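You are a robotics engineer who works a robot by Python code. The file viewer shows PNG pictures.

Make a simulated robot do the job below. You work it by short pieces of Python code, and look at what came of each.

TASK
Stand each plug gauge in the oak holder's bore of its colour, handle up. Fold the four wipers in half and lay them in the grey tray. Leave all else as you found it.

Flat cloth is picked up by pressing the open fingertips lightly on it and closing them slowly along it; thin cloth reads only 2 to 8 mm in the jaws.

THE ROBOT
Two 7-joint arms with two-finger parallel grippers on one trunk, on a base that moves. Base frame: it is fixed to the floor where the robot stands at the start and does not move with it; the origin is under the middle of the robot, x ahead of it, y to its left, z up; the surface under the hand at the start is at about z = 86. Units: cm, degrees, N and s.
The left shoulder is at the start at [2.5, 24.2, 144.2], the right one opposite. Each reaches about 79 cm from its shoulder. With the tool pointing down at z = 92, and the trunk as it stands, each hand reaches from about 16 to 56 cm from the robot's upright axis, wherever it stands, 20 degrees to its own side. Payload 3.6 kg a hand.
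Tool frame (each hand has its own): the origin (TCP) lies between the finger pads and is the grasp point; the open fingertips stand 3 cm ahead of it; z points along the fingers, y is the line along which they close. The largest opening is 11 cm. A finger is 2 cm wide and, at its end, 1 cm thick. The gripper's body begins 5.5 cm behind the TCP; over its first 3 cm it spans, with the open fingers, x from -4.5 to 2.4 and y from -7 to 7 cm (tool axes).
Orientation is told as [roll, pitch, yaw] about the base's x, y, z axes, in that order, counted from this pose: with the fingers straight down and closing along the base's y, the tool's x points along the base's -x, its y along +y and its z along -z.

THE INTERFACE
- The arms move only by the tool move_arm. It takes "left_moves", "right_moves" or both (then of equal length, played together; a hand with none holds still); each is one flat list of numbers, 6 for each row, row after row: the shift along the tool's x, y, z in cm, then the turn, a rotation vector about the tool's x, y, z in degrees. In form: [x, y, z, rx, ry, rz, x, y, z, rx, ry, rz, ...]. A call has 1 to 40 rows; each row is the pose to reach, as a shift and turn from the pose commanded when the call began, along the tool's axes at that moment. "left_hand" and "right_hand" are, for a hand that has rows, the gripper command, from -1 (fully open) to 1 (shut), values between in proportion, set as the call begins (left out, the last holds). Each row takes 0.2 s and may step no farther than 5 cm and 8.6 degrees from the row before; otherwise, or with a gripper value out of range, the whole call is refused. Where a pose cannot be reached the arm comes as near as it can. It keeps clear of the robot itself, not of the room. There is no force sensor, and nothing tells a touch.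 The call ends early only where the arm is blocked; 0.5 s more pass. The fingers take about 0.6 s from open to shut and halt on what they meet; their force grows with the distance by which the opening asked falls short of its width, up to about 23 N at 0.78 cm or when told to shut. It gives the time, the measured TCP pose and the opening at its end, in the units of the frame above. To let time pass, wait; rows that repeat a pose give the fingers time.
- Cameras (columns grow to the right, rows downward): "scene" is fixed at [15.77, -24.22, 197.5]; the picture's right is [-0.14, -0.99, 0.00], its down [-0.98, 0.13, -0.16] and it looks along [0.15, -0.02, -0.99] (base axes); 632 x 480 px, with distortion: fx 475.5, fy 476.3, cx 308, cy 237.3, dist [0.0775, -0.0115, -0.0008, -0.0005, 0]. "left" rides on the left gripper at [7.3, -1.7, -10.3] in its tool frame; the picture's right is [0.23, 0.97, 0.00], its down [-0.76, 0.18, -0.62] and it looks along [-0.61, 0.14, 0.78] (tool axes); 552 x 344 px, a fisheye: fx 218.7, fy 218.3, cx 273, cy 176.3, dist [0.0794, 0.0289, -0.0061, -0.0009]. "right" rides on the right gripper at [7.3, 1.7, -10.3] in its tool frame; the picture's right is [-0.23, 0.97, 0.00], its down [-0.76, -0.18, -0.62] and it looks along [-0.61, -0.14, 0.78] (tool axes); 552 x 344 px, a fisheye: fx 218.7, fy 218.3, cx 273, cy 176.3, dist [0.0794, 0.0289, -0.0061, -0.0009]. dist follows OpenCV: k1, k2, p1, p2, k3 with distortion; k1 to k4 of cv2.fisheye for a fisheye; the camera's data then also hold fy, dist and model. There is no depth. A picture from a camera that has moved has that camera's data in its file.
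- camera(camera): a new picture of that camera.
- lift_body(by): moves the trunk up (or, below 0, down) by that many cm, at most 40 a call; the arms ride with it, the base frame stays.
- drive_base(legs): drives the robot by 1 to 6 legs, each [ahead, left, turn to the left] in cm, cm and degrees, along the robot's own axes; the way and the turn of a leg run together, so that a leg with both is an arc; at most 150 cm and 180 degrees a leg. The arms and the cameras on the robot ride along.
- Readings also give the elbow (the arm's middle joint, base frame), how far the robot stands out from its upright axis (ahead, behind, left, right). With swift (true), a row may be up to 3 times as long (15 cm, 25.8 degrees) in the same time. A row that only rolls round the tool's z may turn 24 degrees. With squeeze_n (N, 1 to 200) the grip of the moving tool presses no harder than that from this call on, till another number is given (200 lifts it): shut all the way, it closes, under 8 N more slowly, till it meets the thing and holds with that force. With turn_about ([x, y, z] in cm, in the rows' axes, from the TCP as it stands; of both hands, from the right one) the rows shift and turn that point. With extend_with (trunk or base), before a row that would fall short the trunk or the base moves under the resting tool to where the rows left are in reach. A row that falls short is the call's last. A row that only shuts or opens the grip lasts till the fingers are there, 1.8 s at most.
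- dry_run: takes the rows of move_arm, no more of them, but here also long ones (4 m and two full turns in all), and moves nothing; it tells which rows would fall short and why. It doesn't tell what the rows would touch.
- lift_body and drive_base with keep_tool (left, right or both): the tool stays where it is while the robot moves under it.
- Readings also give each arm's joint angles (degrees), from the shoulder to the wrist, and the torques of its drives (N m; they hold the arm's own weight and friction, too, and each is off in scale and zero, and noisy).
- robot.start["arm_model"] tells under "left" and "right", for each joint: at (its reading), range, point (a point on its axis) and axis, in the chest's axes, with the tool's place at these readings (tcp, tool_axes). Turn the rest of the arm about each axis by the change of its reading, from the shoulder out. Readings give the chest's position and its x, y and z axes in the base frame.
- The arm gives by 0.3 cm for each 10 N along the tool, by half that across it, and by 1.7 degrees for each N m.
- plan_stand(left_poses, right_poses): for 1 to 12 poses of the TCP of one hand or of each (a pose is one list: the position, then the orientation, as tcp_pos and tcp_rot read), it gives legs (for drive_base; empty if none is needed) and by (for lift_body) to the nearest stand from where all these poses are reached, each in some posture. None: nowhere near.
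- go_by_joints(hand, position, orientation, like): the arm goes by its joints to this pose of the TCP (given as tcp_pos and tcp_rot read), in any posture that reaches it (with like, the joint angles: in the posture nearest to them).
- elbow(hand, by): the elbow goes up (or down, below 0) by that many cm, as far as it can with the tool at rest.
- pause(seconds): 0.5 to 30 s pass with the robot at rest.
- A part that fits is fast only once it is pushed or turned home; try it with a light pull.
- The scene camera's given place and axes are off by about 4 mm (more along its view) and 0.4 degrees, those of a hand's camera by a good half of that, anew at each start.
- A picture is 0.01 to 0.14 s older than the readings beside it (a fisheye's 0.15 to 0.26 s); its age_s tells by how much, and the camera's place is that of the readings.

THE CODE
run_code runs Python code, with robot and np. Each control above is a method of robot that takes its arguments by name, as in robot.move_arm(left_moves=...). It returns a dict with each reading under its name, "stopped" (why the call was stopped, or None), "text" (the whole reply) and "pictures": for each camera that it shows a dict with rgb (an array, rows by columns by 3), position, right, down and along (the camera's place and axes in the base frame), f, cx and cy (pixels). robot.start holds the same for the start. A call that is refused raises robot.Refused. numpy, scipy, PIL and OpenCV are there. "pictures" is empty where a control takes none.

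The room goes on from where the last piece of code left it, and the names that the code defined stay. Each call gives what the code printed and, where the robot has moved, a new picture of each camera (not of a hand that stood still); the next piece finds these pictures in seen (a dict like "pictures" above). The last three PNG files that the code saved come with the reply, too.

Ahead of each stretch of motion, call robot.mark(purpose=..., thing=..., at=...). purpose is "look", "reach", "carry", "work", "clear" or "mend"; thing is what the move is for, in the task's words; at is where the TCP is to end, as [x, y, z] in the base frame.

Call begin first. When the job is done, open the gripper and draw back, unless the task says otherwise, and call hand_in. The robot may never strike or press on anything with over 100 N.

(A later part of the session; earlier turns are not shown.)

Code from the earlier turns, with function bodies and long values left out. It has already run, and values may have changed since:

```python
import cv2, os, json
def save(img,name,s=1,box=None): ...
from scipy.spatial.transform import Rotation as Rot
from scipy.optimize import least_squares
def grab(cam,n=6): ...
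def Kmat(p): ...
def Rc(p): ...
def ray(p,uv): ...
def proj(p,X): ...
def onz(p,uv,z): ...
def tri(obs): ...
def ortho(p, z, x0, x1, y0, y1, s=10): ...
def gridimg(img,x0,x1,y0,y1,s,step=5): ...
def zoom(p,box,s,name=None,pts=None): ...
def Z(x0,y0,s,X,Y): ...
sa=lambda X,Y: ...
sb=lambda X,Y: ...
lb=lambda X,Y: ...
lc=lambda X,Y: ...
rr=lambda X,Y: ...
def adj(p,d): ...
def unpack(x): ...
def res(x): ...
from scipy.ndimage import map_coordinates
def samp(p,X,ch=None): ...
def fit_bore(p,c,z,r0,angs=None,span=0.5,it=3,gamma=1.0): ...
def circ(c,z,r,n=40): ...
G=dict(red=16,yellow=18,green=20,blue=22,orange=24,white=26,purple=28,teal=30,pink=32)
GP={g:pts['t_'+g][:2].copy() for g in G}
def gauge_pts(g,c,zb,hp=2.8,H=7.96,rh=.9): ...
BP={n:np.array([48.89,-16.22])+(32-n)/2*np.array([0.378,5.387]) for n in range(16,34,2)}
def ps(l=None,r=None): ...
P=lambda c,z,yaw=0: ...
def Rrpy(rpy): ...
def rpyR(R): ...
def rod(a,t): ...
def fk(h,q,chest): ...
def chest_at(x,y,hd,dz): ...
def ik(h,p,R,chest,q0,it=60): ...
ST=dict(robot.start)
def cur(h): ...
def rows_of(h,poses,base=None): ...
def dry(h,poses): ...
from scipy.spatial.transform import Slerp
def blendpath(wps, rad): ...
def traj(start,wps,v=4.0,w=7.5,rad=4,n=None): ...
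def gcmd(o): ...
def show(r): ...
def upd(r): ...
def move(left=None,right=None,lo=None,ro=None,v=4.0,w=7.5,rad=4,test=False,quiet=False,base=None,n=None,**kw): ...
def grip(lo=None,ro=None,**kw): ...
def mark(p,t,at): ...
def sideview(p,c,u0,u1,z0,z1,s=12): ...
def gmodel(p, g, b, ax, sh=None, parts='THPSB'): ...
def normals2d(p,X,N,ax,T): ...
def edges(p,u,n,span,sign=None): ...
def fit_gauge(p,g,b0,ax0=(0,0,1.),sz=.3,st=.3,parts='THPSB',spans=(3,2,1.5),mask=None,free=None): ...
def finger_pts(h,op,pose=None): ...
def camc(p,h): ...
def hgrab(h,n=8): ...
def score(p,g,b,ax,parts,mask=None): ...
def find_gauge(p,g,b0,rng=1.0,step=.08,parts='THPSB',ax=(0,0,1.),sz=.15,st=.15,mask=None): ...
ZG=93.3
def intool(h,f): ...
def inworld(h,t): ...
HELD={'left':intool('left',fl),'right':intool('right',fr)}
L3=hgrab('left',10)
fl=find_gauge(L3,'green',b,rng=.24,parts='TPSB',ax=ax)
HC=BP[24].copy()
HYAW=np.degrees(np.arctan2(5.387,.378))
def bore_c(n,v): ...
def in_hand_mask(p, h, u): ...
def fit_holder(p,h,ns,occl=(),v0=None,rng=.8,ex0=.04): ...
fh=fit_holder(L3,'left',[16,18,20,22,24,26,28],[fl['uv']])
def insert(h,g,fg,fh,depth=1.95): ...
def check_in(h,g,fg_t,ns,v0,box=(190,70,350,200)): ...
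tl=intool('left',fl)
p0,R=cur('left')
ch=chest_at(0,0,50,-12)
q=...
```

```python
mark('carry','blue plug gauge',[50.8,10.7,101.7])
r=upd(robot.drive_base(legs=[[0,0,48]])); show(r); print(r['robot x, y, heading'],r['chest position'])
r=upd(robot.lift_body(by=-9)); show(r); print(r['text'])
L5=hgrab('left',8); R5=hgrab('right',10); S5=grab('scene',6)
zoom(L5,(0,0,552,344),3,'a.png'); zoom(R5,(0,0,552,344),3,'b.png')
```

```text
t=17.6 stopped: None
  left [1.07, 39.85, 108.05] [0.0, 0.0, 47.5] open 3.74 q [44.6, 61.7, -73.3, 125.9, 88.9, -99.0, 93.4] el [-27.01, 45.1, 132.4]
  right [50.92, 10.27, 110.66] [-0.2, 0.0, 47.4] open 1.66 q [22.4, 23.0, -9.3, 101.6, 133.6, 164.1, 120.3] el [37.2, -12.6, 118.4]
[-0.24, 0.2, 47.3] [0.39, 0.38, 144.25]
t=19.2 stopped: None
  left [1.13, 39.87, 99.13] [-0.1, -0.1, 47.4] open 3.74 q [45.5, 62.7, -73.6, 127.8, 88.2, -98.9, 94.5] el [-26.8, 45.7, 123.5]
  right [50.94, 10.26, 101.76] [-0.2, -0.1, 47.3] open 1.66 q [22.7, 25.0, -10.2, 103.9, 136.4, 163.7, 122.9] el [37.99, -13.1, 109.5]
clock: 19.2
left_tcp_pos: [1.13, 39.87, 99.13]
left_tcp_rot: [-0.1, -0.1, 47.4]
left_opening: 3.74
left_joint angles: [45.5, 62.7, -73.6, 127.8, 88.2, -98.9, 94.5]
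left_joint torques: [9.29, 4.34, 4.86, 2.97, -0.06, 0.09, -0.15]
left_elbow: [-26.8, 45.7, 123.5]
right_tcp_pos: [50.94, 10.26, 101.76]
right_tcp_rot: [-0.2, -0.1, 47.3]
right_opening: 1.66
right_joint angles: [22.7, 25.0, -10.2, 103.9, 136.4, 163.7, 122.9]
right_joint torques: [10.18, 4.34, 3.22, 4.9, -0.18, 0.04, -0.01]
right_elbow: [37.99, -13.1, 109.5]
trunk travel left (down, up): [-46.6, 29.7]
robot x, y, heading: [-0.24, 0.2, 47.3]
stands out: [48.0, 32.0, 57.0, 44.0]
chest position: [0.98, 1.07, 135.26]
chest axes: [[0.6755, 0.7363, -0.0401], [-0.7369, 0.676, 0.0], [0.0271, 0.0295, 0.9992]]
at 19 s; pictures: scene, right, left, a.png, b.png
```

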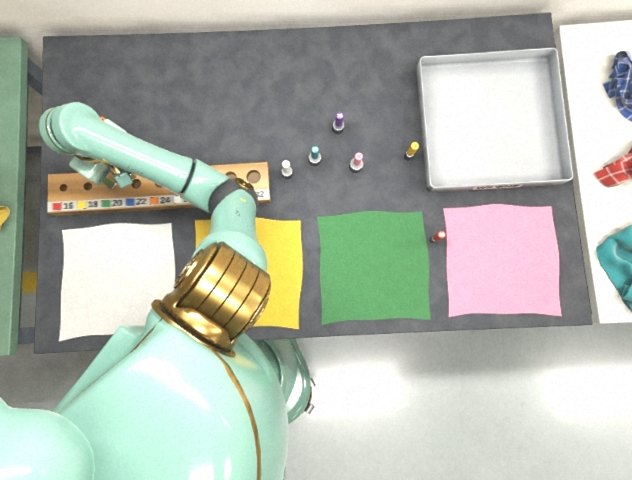

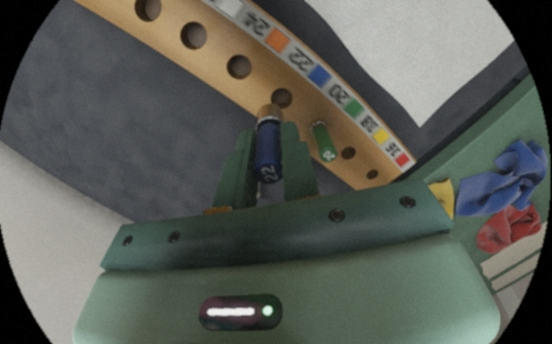

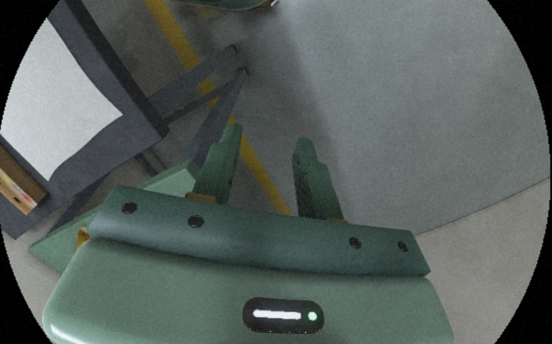

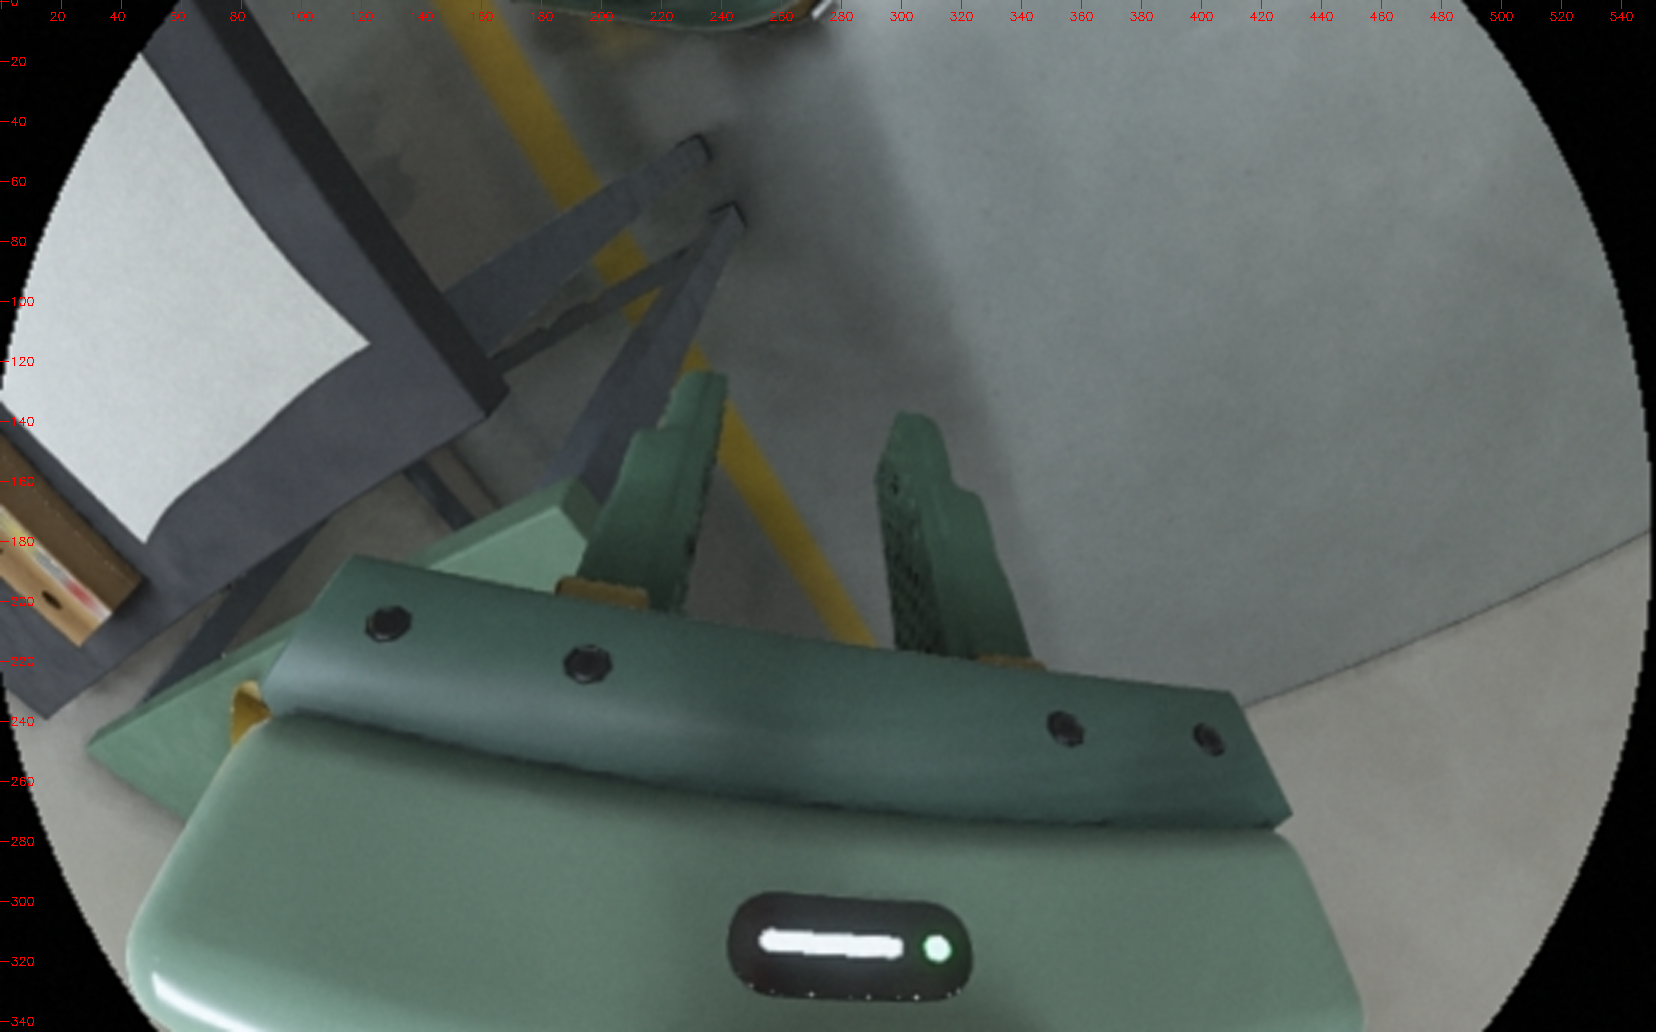

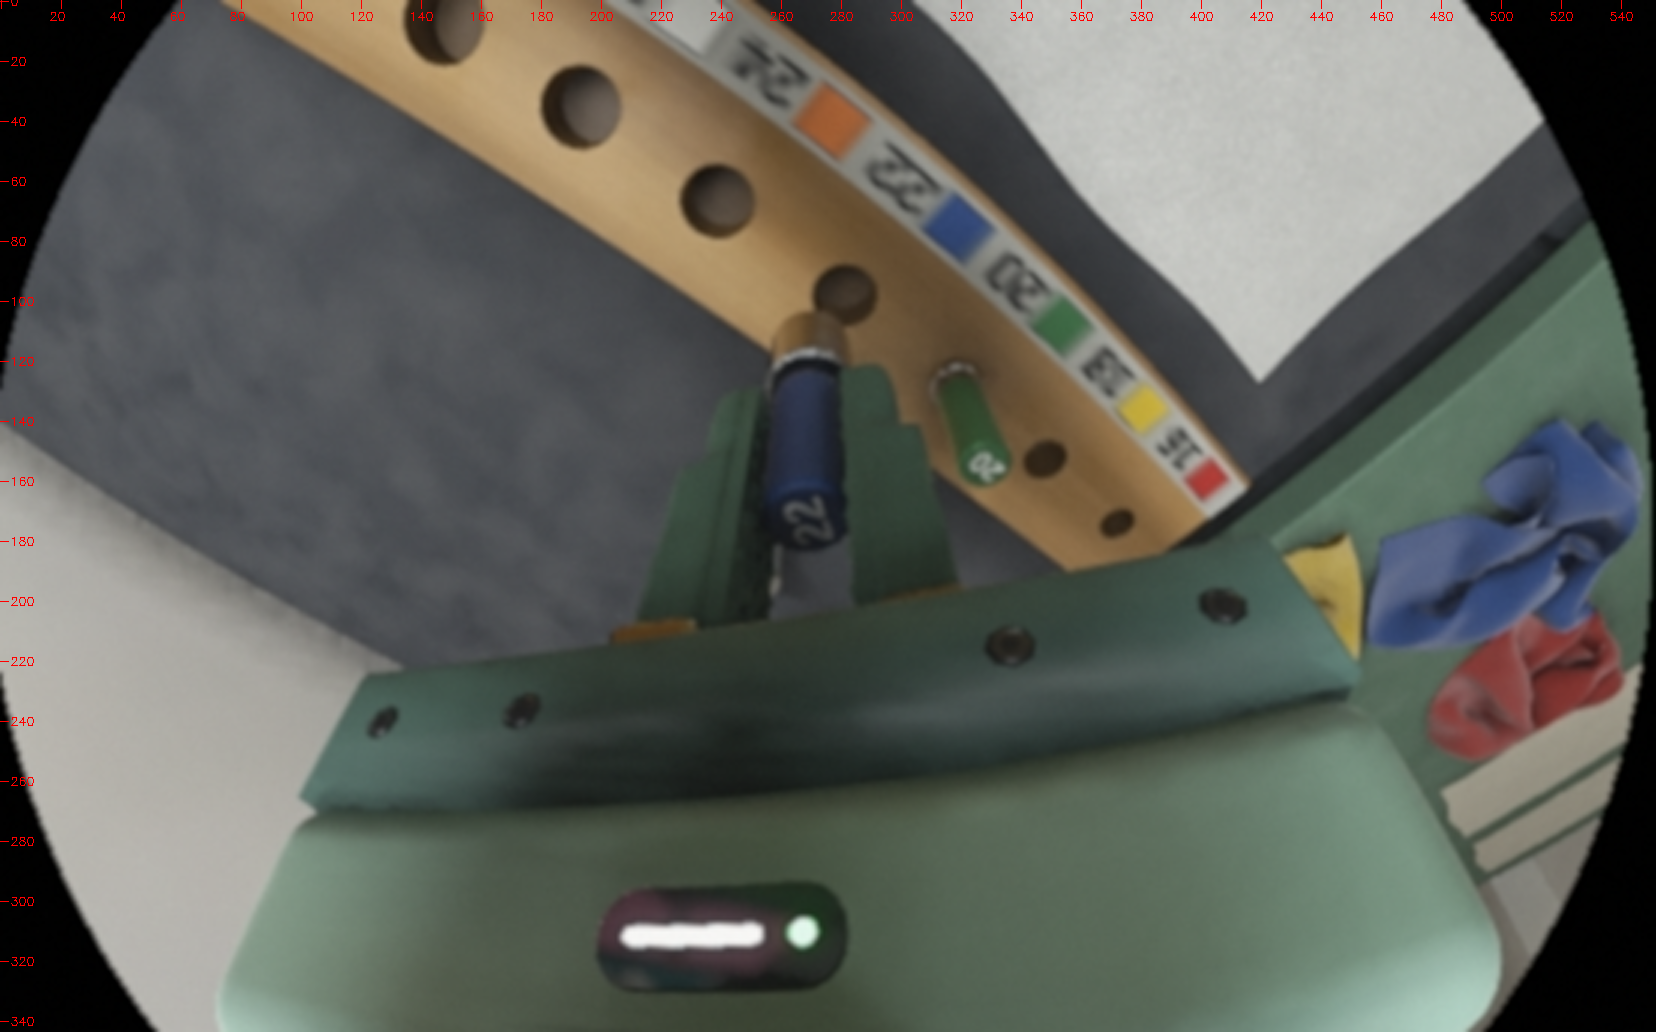

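```python
print('leg foot',onz(L5,(232,48),0),onz(L5,(227,47),0),onz(L5,(236,52),0),'green leg',onz(L5,(244,70),0),'table corner',onz(L5,(162.5,138.5),86.1))
PLACED={'green'}
def occl_placed(p,c):
    return [proj(p,np.r_[circ(c[G[g]],89.5,G[g]/20+.1),circ(c[G[g]],95.6,.95)]) for g in PLACED]
def free_bores(): return [n for n in range(16,34,2) if n not in [G[g] for g in PLACED]]
def measure(h,g,p,v0=None,rng=.8,name='a.png'):
    b,ax=inworld(h,HELD[h]); fg=find_gauge(p,g,b,rng=.16,step=.08,parts='TPSB',ax=ax,sz=.1)
    c0={n:bore_c(n,v0 if v0 is not None else np.zeros(5)) for n in range(16,34,2)}
    fh=fit_holder(p,h,free_bores(),[fg['uv']]+occl_placed(p,c0),v0=v0,rng=rng,ex0=.06)
    print('gauge moved in hand',np.round(fg['b']-b,2),'tilt',np.round(np.degrees(fg['ax'][:2]-fh['up'][:2]),2),fg['res'])
    print('holder',np.round(fh['v'],2),fh['rms']); print('bore - plug',np.round(fh['c'][G[g]]-fg['b'],3))
    zoom(p,(150,30,390,200),6,name,np.r_[fg['uv'],fh['uv']]); return fg,fh
fg,fh=measure('right','blue',R5,rng=1.2)
```

```text
leg foot [19.1992212  33.27714738  0.        ] [20.93353956 31.6152148   0.        ] [18.63223287 35.85298175  0.        ] green leg [20.0873304  45.14047435  0.        ] table corner [15.55331938 37.28400875 86.1       ]
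code14:29: RuntimeWarning: invalid value encountered in power
  c=(c/255)**1.6
gauge moved in hand [-0.   -0.02  0.02] tilt [-0.27  0.34] {'T': (-0.03, 11), 'P': (0.02, 7), 'S': (-0.04, 4), 'B': (-0.04, 8)}
holder [-0.36  0.46  0.17 -0.27 -0.01  0.05 -0.03] {16: (0.07, 37), 18: (0.06, 38), 22: (0.06, 26), 24: (0.09, 39), 26: (0.08, 40), 28: (0.07, 21)}
bore - plug [-0.491  1.018 -4.965]
at 19 s; pictures: a.png
```

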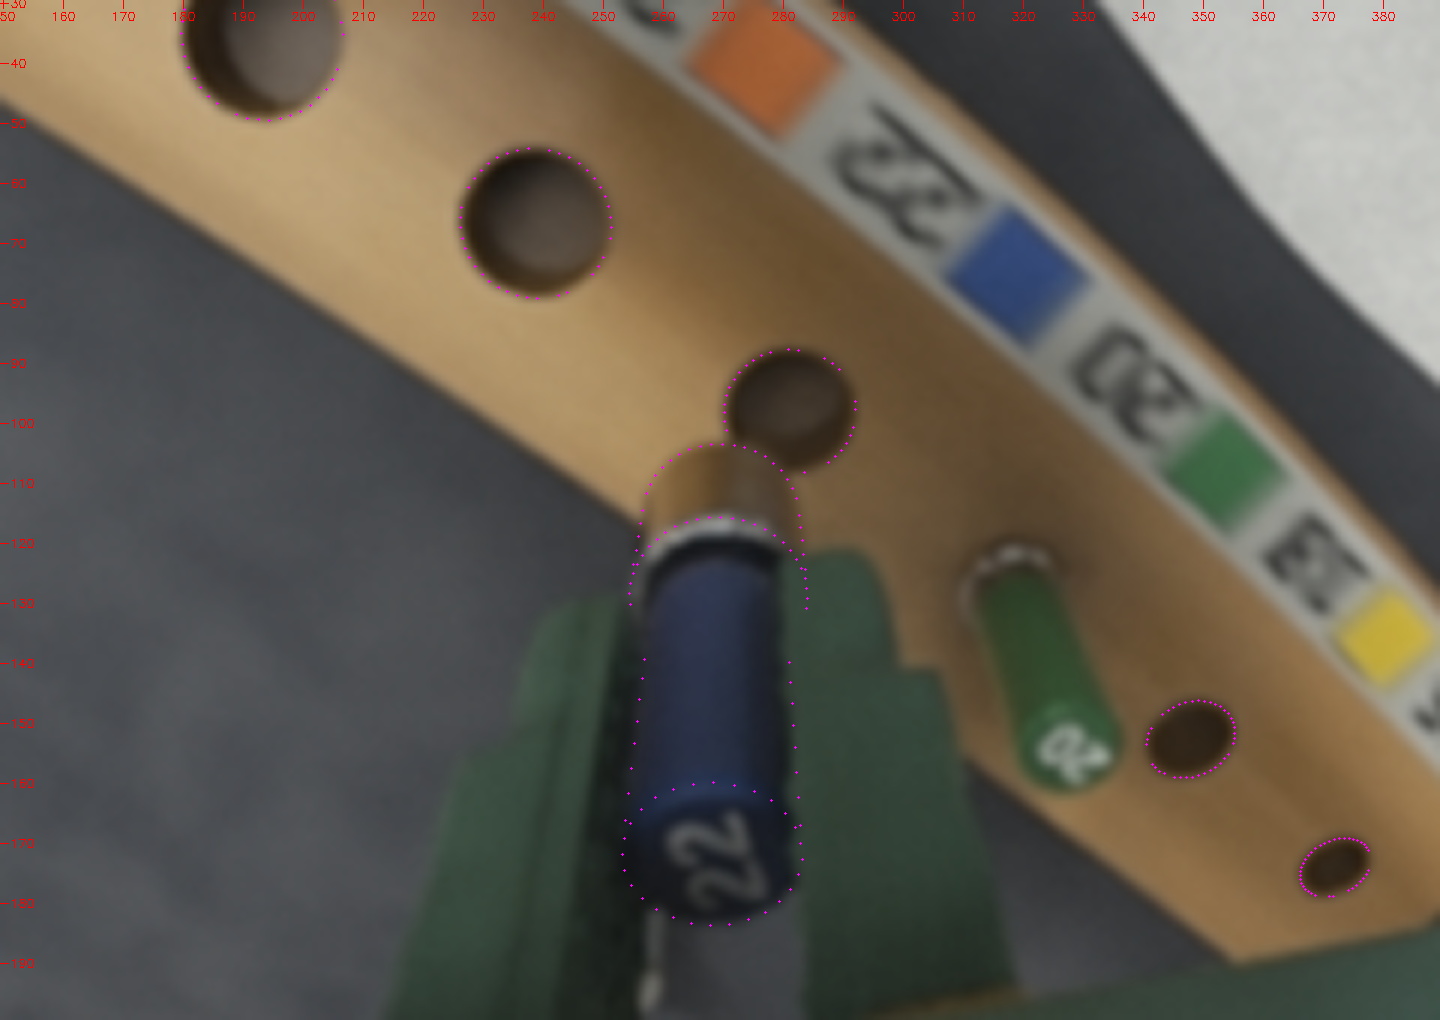

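```python
def edges(p,u,n,span,sign=None):
    im=p['f32']; t=np.arange(-span-1,span+1.01,.25); U=u[:,None]+t[None,:,None]*n[:,None]
    c=np.stack([map_coordinates(im[:,:,k],[U[...,1],U[...,0]],order=3,mode='nearest') for k in range(3)],-1)
    c=(np.clip(c,0,None)/255)**1.6
    d=c[:,4:]-c[:,:-4]; tt=t[2:-2]; m=np.linalg.norm(d,axis=2)
    if sign is not None: m=np.where((sign[:,None]==0)|(np.sign(d.sum(2))==sign[:,None]),m,0)
    mw=m*np.exp(-(tt/(1.5*span))**2); j=np.clip(np.argmax(mw,1),1,len(tt)-2); i=np.arange(len(u))
    a,b,e=m[i,j-1],m[i,j],m[i,j+1]; o=np.clip(.5*(a-e)/(a-2*b+e-1e-9),-1,1)
    ok=(b>=a)&(b>=e)&(np.abs(tt[j])<=span)
    return u+n*(tt[j]+o*.25)[:,None],b*ok
p0,R=cur('right'); d=fh['c'][22]-fg['b']; tgt=p0+d+[0,0,1.0]
mark('carry','blue plug gauge',tgt+[0,0,-3])
r=move(right=[(tgt+[0,0,1.5],R),(tgt,R)],v=2,rad=1.5)
R6=hgrab('right',10); fg,fh=measure('right','blue',R6,v0=fh['v'],rng=.3)
```

```text
t=20.3 stopped: None
  left [1.09, 39.86, 99.03] [0.0, 0.0, 47.4] open 3.74 q [45.5, 62.6, -73.6, 127.8, 88.1, -98.9, 94.5] el [-26.8, 45.7, 123.5]
  right [50.37, 11.28, 97.69] [-0.2, 0.1, 47.4] open 1.66 q [19.5, 15.5, -4.9, 99.1, 133.3, 153.1, 123.4] el [34.01, -10.59, 107.3]
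gauge moved in hand [-0.05  0.02  0.06] tilt [-0.11  0.3 ] {'T': (-0.02, 9), 'P': (-0.01, 9), 'S': (0.17, 2), 'B': (0.02, 8)}
holder [-0.38  0.55 -0.44 -0.23 -0.   -0.1  -0.01] {18: (0.12, 25), 22: (0.1, 19), 24: (0.11, 37), 26: (0.07, 38), 28: (0.06, 26)}
bore - plug [ 0.123  0.02  -1.551]
at 20 s; pictures: scene, right, a.png
```

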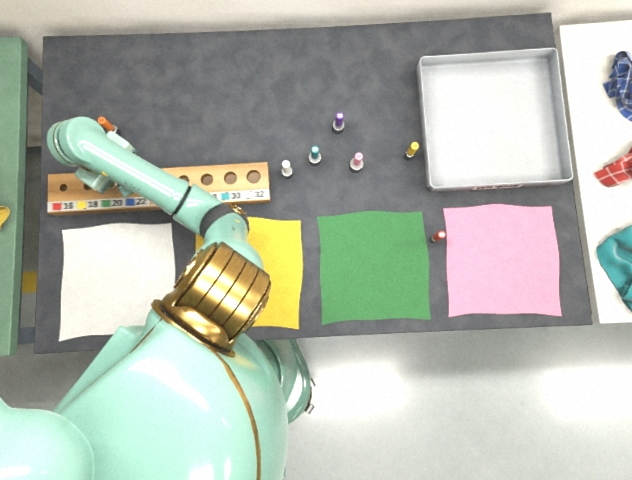

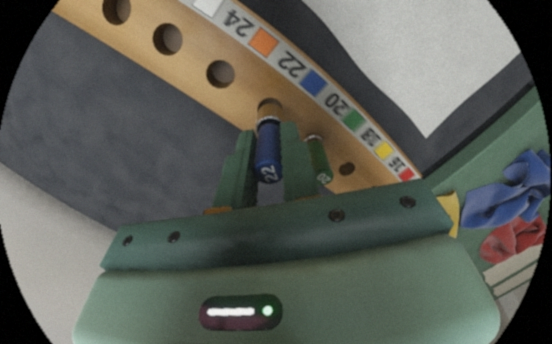

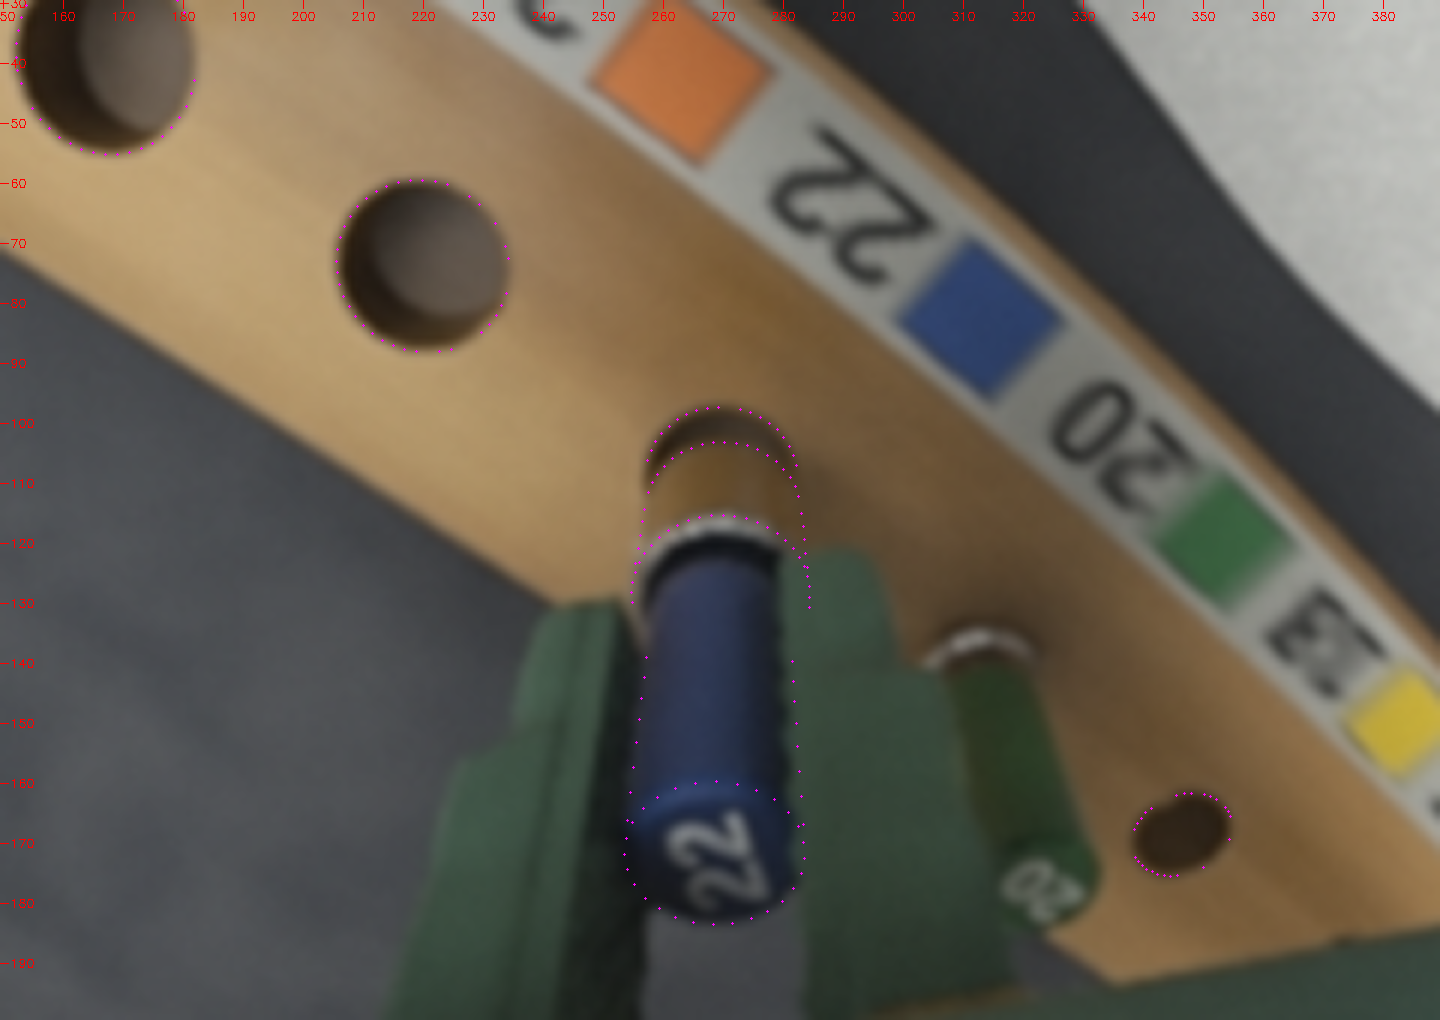

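```python
o=robot.camera(camera='right'); print({k:v for k,v in o.items() if k!='pictures'}, o['pictures']['right']['age_s'],o['pictures']['right']['position'],R6['age_s'],R6['position'])
R6b=hgrab('right',10); print(np.abs(R6b['f32']-R6['f32']).max(),np.abs(R6b['f32']-R6['f32']).mean())
fg,fh=measure('right','blue',R6b,v0=fh['v'],rng=.3)
print(ST['chest position'],ST['chest axes'],ST['trunk travel left (down, up)'])
```

```text
{'stopped': None, 'text': 'taken', 'taken': ''} 0.213 [ 44.18   7.11 107.95] 0.213 [ 44.134402   7.442187 108.0669  ]
9.699997 2.704536
gauge moved in hand [-0.04  0.02  0.05] tilt [-0.12  0.27] {'T': (-0.12, 10), 'P': (-0.03, 9), 'S': (0.07, 1), 'B': (-0.0, 14)}
holder [-0.37  0.55 -0.45 -0.22 -0.01 -0.12 -0.02] {18: (0.13, 34), 22: (0.08, 16), 24: (0.11, 36), 26: (0.06, 37), 28: (0.07, 26)}
bore - plug [ 0.114  0.015 -1.554]
[0.99, 1.1, 135.25] [[0.6755, 0.7363, -0.0404], [-0.7369, 0.676, 0.0], [0.0272, 0.0298, 0.9992]] [-46.6, 29.7]
at 20 s; pictures: a.png
```

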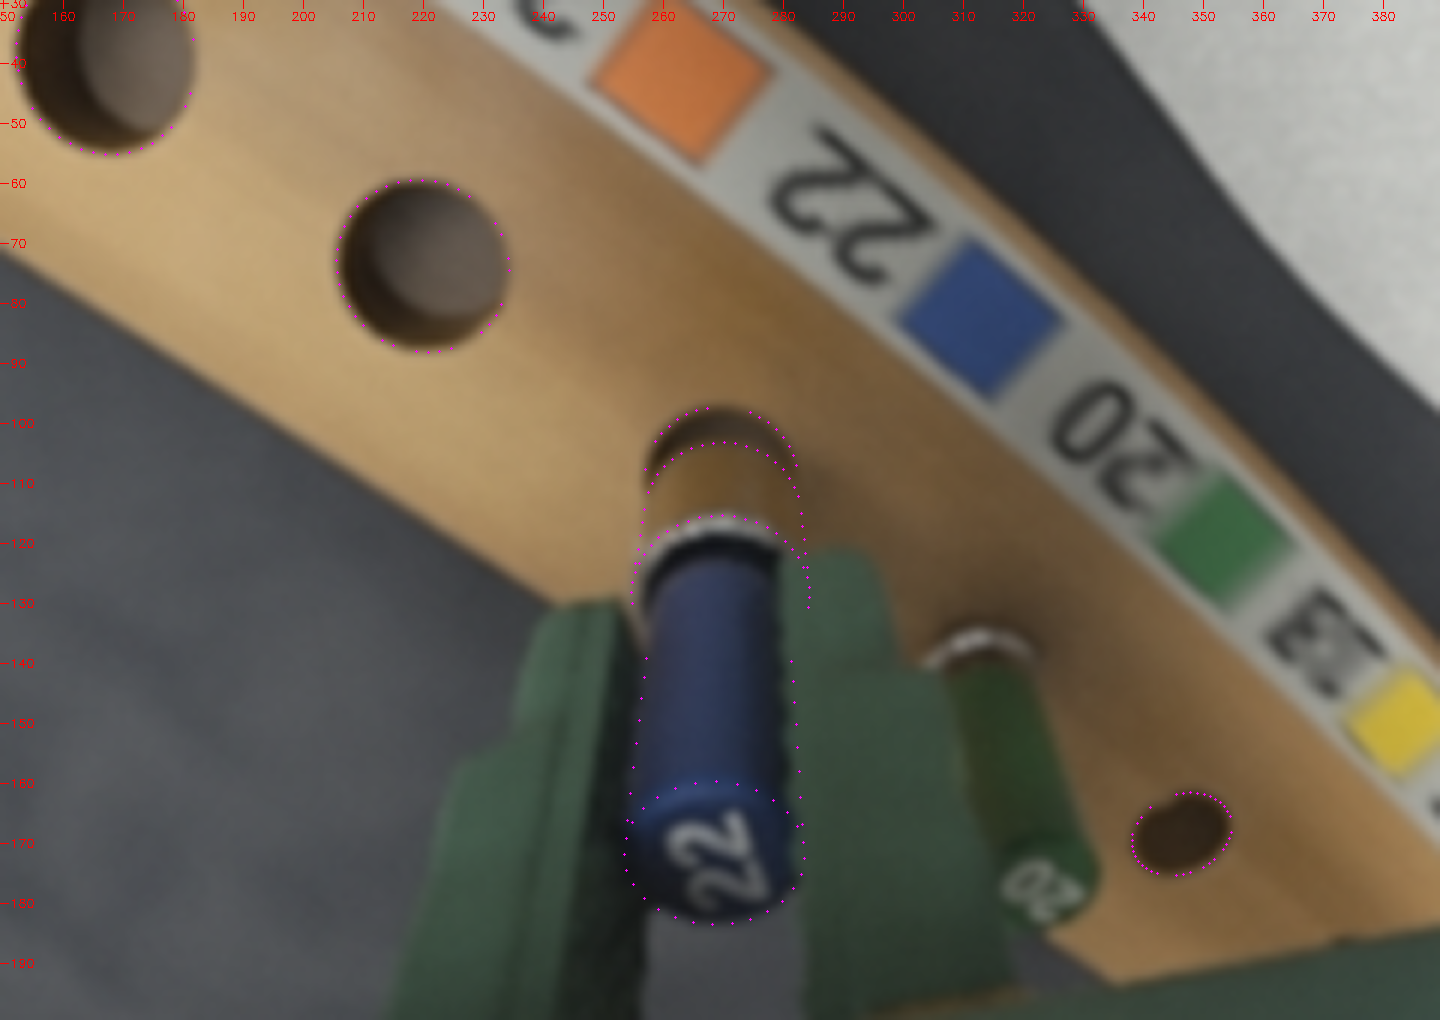

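```python
r=upd(robot.pause(seconds=0.5)); show(r)
R6b=hgrab('right',10); fg,fh=measure('right','blue',R6b,v0=fh['v'],rng=.3)
```

```text
t=20.8 stopped: None
  left [1.09, 39.86, 99.03] [-0.1, 0.0, 47.4] open 3.74 q [45.4, 62.6, -73.6, 127.7, 88.1, -98.9, 94.5] el [-26.8, 45.7, 123.5]
  right [50.38, 11.29, 97.74] [-0.2, 0.0, 47.4] open 1.66 q [19.6, 15.5, -4.9, 99.2, 133.3, 153.1, 123.4] el [33.99, -10.7, 107.31]
gauge moved in hand [-0.06  0.02  0.06] tilt [-0.18  0.25] {'T': (-0.07, 12), 'P': (0.01, 10), 'S': (0.15, 4), 'B': (-0.05, 9)}
holder [-0.36  0.55  0.08 -0.24 -0.   -0.09 -0.03] {18: (0.11, 32), 22: (0.1, 15), 24: (0.12, 37), 26: (0.07, 38), 28: (0.08, 23)}
bore - plug [ 0.133  0.004 -1.077]
at 21 s; pictures: scene, a.png
```

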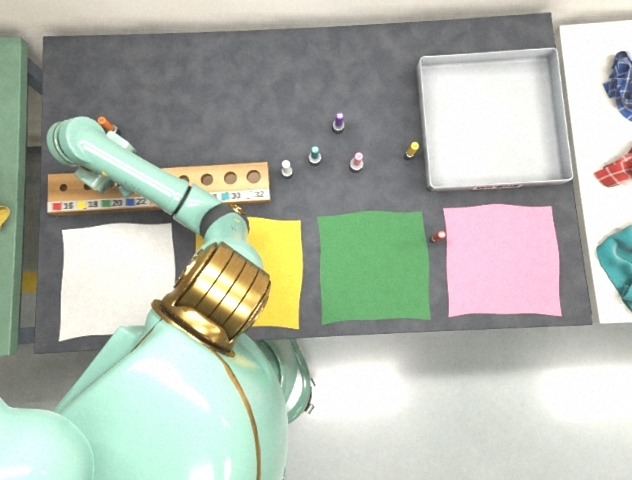

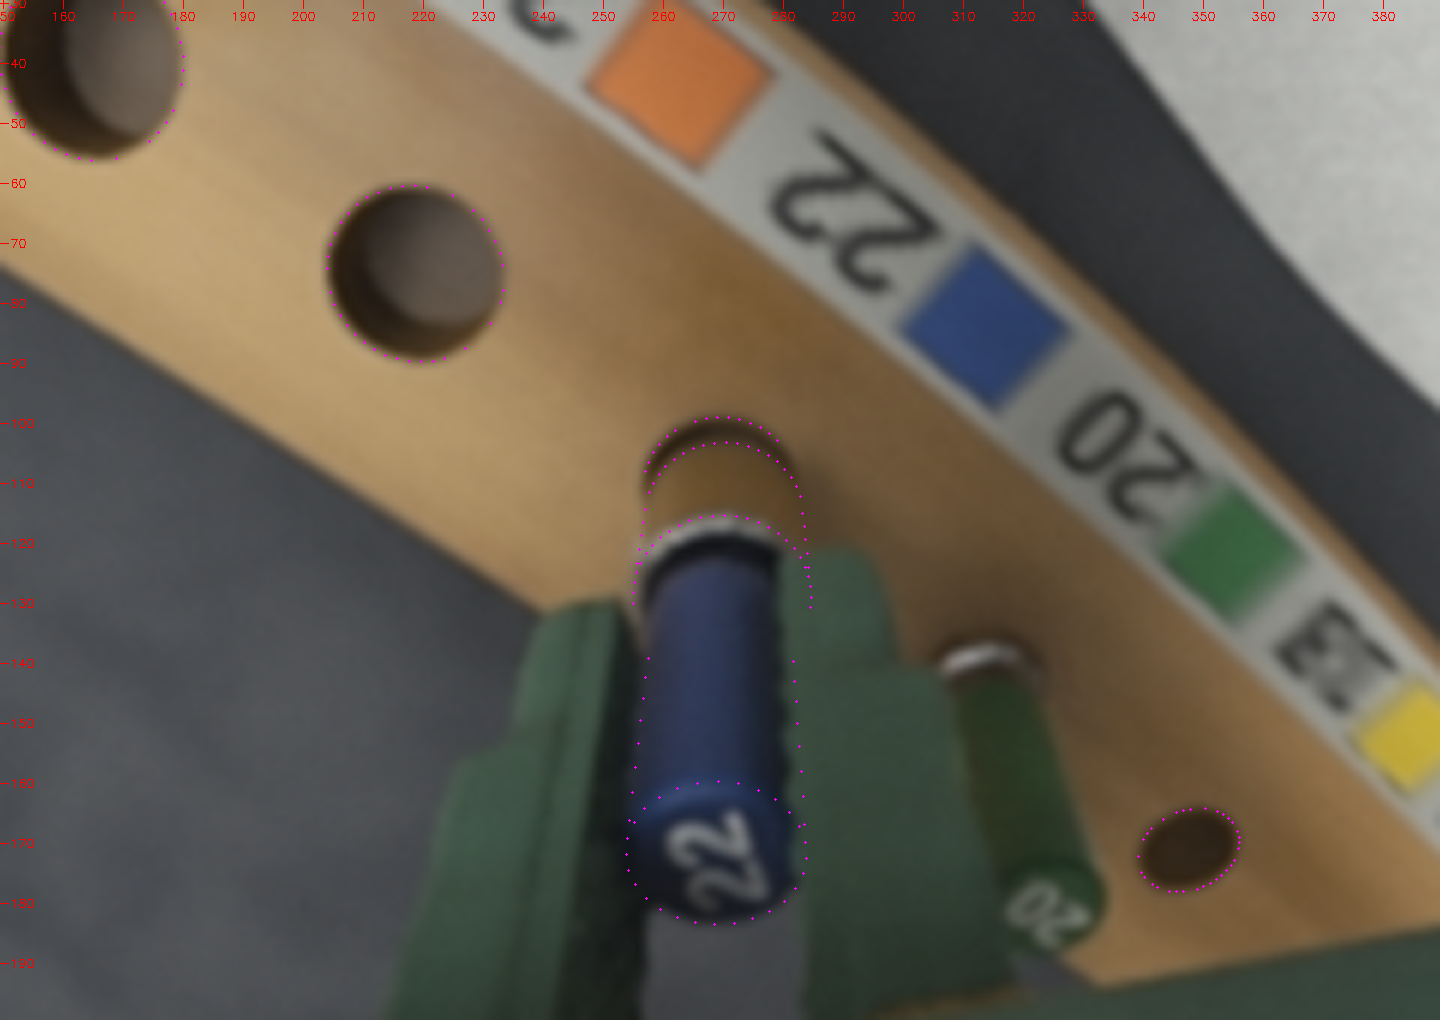

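```python
tr=intool('right',fg)
r=insert('right','blue',fg,fh,depth=2.0)
R7=check_in('right','blue',tr,[18,24,26,28],fh['v'])
```

```text
corr [ 0.133  0.004 -1.077]
t=22.5 stopped: None
  left [1.09, 39.86, 99.02] [0.0, 0.0, 47.4] open 3.74 q [45.4, 62.6, -73.6, 127.7, 88.1, -98.9, 94.5] el [-26.8, 45.7, 123.5]
  right [50.57, 11.28, 94.63] [-0.2, 0.1, 47.4] open 1.66 q [17.8, 9.6, 0.2, 94.9, 133.3, 143.2, 124.3] el [31.49, -9.19, 106.31]
aim [50.51 11.29 94.66]
holder [-0.36  0.56 -0.2  -0.2   0.02 -0.07 -0.02] gauge-bore [ 0.08 -0.05 -1.76] slip [ 0.02 -0.01 -0.01]
at 23 s; pictures: scene, right, a.png
```

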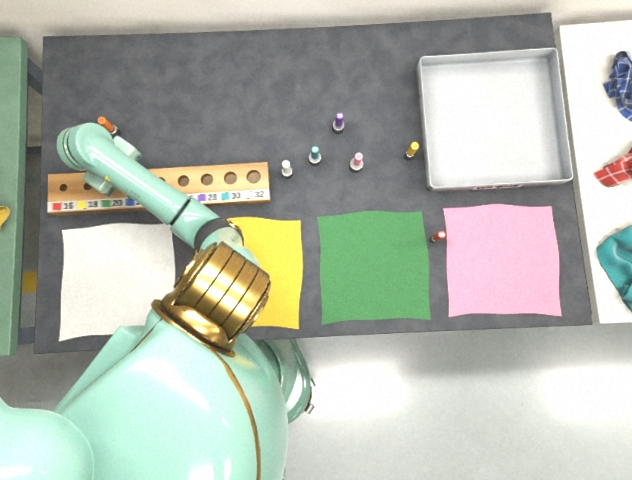

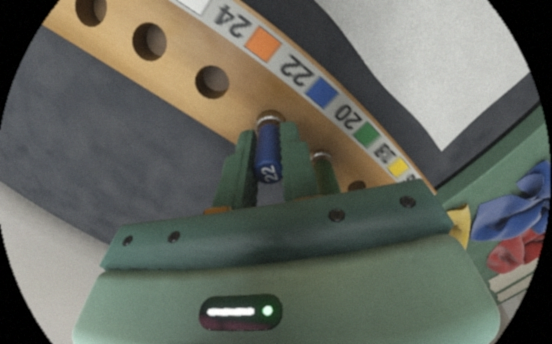

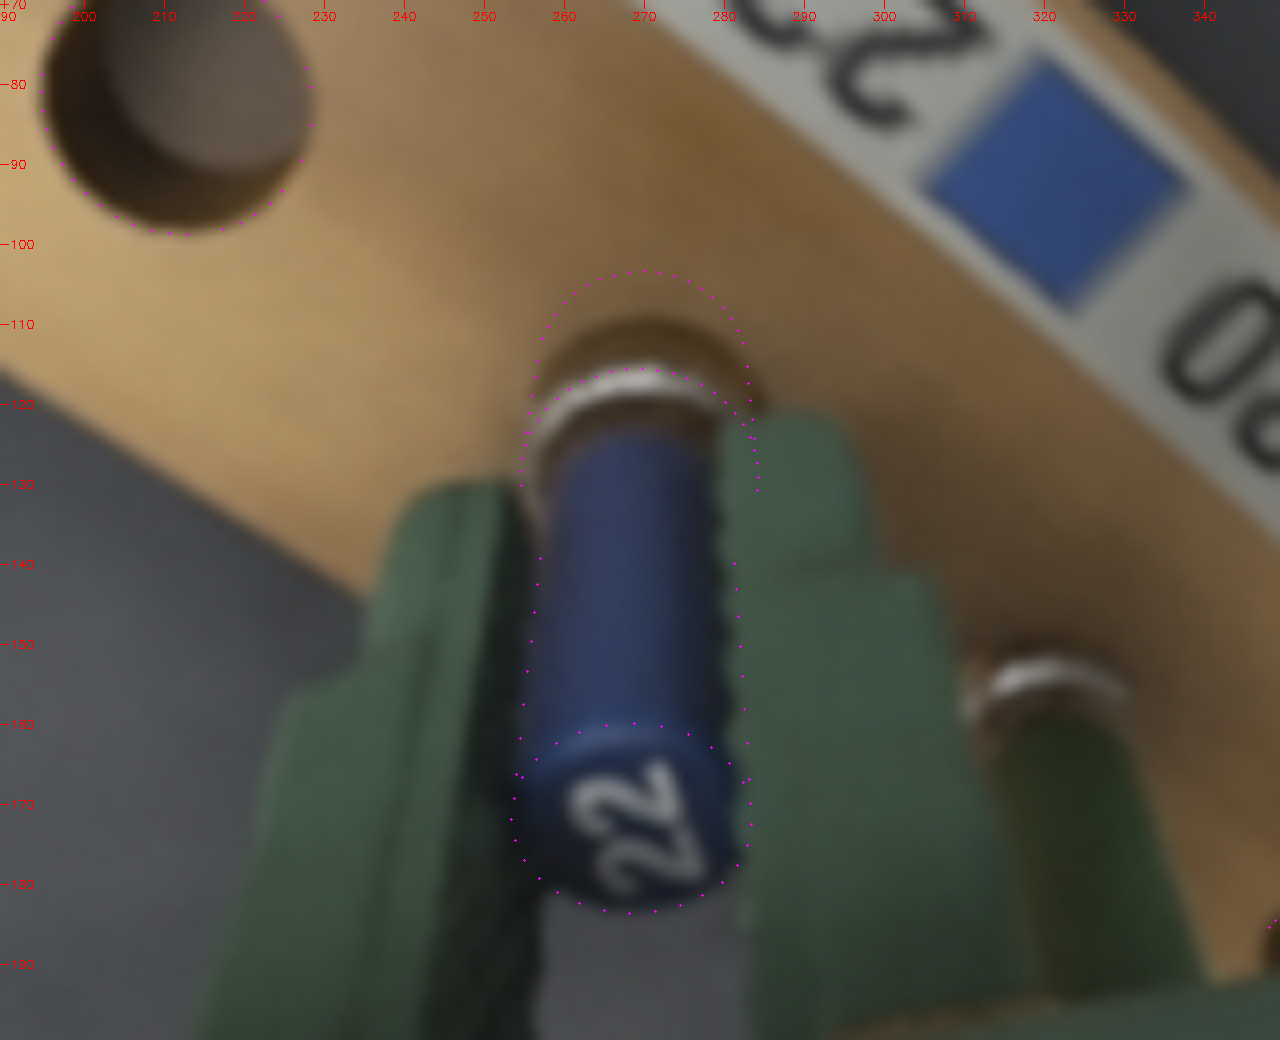

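```python
PLACED.add('blue'); V0=fh['v'].copy(); V0[2]=0.08
def traj(start,wps,v=4.0,w=7.5,rad=4,n=None):
    W=[start]+[(np.array(p,float),Rrpy(R) if np.ndim(R)==1 else R) for p,R in wps]
    Pd,par=blendpath(W,rad); SL=Slerp(np.arange(len(W)),Rot.from_matrix([a[1] for a in W])); Rd=SL(par)
    ds=np.maximum(np.linalg.norm(np.diff(Pd,axis=0),axis=1)/v,np.degrees((Rd[:-1].inv()*Rd[1:]).magnitude())/w)+1e-9
    s=np.r_[0,np.cumsum(ds)]; Lr=s[-1]
    def prof(N):
        k=np.arange(N); g=np.minimum((k+1)/2.0,1.0); tail=TAIL[::-1]
        for i,t in enumerate(tail):
            if i<N: g[N-1-i]=min(g[N-1-i],t)
        return np.cumsum(g)/g.sum(),g.sum()
    N=1
    while prof(N)[1]<Lr: N+=1
    if n is not None: N=max(n,N)
    u=prof(N)[0]*Lr; Ro=SL(np.clip(np.interp(u,s,par),0,len(W)-1)).as_matrix()
    return [(np.array([np.interp(ui,s,Pd[:,j]) for j in range(3)]),Ro[i]) for i,ui in enumerate(u)]
TAIL=[.65,.25,.025]
def release_and_reach(h,g_old,g,yaw,via=(),off=(0,0),zpre=99.0,zup=100.5):
    p0,R=cur(h); mark('clear',g_old+' plug gauge',np.r_[p0[:2],zup])
    grip(**{h[0]+'o':3.8}); t=np.r_[GP[g]+off,zpre]; mark('reach',g+' plug gauge',t)
    return move(**{h:[(np.r_[p0[:2],zup+1.5],R)]+list(via)+[(t+[0,0,2.5],[0,0,yaw]),(t,[0,0,yaw])]},rad=3,v=4.5)
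def look_gauge(h,g,zb=86.1,rng=1.0):
    p=hgrab(h,8); p0,R=cur(h); f=find_gauge(p,g,np.r_[p0[:2],zb],rng=rng); print(g,np.round(f['b'],2),'vs scene',np.round(f['b'][:2]-GP[g],2),np.round(np.degrees(f['ax'][:2]),2),f['res'])
    zoom(p,(190,50,350,200),7,'a.png',f['uv']); return f
r=release_and_reach('right','blue','orange',40,off=(-.3,.5))
f=look_gauge('right','orange')
```

```text
t=23.1 stopped: None
  left [1.09, 39.86, 99.02] [-0.1, 0.0, 47.4] open 3.74 q [45.4, 62.6, -73.7, 127.7, 88.1, -98.9, 94.5] el [-26.8, 45.7, 123.5]
  right [50.59, 11.31, 94.61] [-0.2, 0.1, 47.4] open 3.77 q [17.9, 9.5, 0.3, 94.8, 133.2, 143.0, 124.3] el [31.41, -9.11, 106.3]
t=25.0 stopped: None
  left [1.09, 39.87, 99.02] [0.0, 0.0, 47.4] open 3.74 q [45.4, 62.6, -73.7, 127.7, 88.1, -98.9, 94.5] el [-26.8, 45.7, 123.5]
  right [64.38, 15.87, 99.07] [0.1, -0.1, 40.0] open 3.77 q [47.2, 9.8, 9.5, 55.2, 135.9, 125.8, 129.5] el [40.39, -0.3, 115.5]
orange [64.6  15.96 85.86] vs scene [-0.15  0.54] [-0.1  -0.04] {'T': (-0.1, 13), 'H': (-0.01, 4), 'P': (0.06, 12), 'S': (0.07, 2), 'B': (0.05, 16)}
at 25 s; pictures: scene, right, a.png
```

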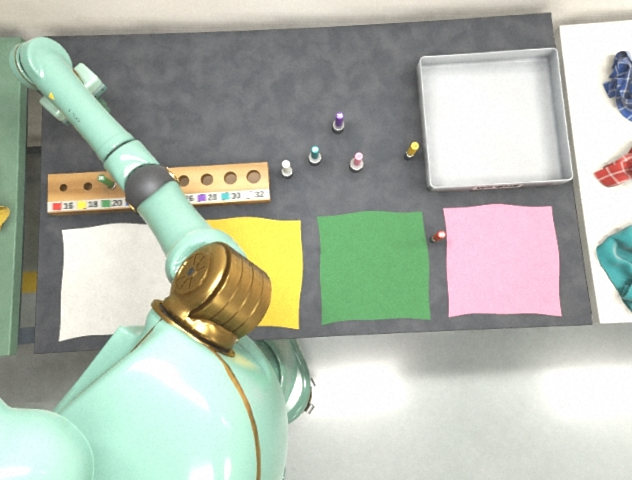

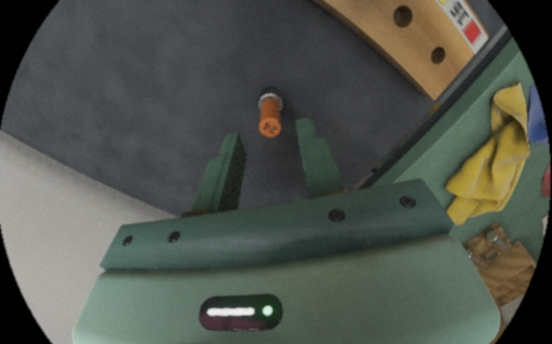

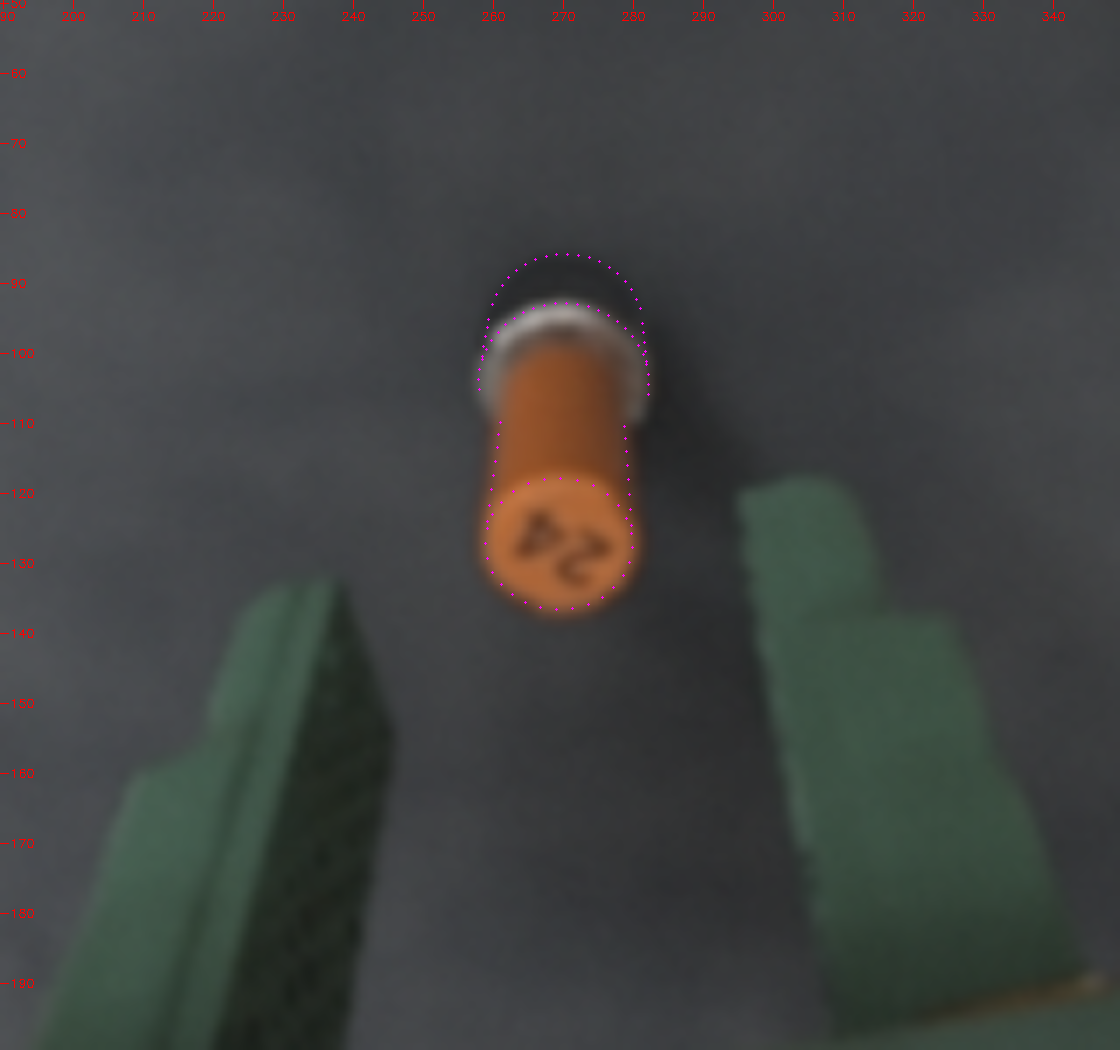

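```python
def pick(h,g,f):
    p0,R=cur(h); yaw=rpyR(R)[2]; c=f['b'][:2]
    mark('reach',g+' plug gauge',np.r_[c,ZG])
    move(**{h:[(np.r_[c,96.8],[0,0,yaw]),(np.r_[c,ZG],[0,0,yaw])]},v=2.6,rad=1.5,quiet=True)
    r=grip(**{h[0]+'o':0},squeeze_n=15); assert 1.4<r[h+'_opening']<1.9
    p=hgrab(h,8); p0,R=cur(h); ff=find_gauge(p,g,np.r_[c,86.15],rng=.32,parts='TPSB',sz=.08); HELD[h]=intool(h,ff)
    print('in hand',np.round(HELD[h]['b'],2),np.round(np.degrees(HELD[h]['ax'][:2]),2),ff['res']); zoom(p,(200,80,340,210),7,'b.png',ff['uv'])
def carry(h,g,yaw,via,zc=101.5,zup=None,hover=1.0):
    p0,R=cur(h); Rt=Rrpy([0,0,yaw]); t=bore_c(G[g],V0)+[0,0,hover]-Rt@HELD[h]['b']
    mark('carry',g+' plug gauge',t-[0,0,hover+2])
    r=move(**{h:[(np.r_[p0[:2],zup or zc],R)]+list(via)+[(np.r_[t[:2],zc],Rt),(t,Rt)]},rad=3,v=4.5)
    if r is None: return None,None
    p=hgrab(h,10); return measure(h,g,p,v0=V0,rng=.6)
pick('right','orange',f)
fg,fh=carry('right','orange',30,[([57,6.5,101],[0,0,33])],zc=100.5,zup=100)
```

```text
t=27.3 stopped: None
  left [1.11, 39.87, 99.01] [0.0, 0.0, 47.4] open 3.74 q [45.4, 62.6, -73.7, 127.7, 88.1, -98.9, 94.5] el [-26.8, 45.7, 123.5]
  right [64.66, 15.95, 93.27] [0.0, 0.1, 40.0] open 1.66 q [49.1, 7.3, 17.0, 41.4, 138.5, 107.0, 136.7] el [40.19, 0.91, 116.11]
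in hand [0.03 0.01 7.09] [0.05 0.02] {'T': (-0.0, 8), 'P': (0.13, 8), 'S': (-0.25, 3), 'B': (-0.06, 13)}
t=29.7 stopped: None
  left [1.1, 39.86, 99.02] [0.0, 0.0, 47.4] open 3.74 q [45.4, 62.6, -73.7, 127.7, 88.1, -98.8, 94.4] el [-26.8, 45.7, 123.5]
  right [50.05, 5.86, 97.66] [-0.1, -0.1, 29.8] open 1.66 q [11.5, 17.8, 1.9, 107.5, 130.9, 157.5, 133.3] el [32.42, -14.71, 106.41]
gauge moved in hand [-0.04  0.01 -0.  ] tilt [-0.17  0.04] {'T': (0.17, 3), 'P': (-0.09, 5), 'S': (0.29, 2), 'B': (-0.05, 14)}
holder [-0.32  0.61  0.05 -0.16 -0.01 -0.01 -0.01] {18: (0.08, 36), 24: (0.08, 15), 26: (0.1, 38), 28: (0.07, 43), 30: (0.07, 37), 32: (0.09, 36)}
bore - plug [ 0.093  0.064 -1.011]
at 30 s; pictures: scene, right, b.png, a.png
```

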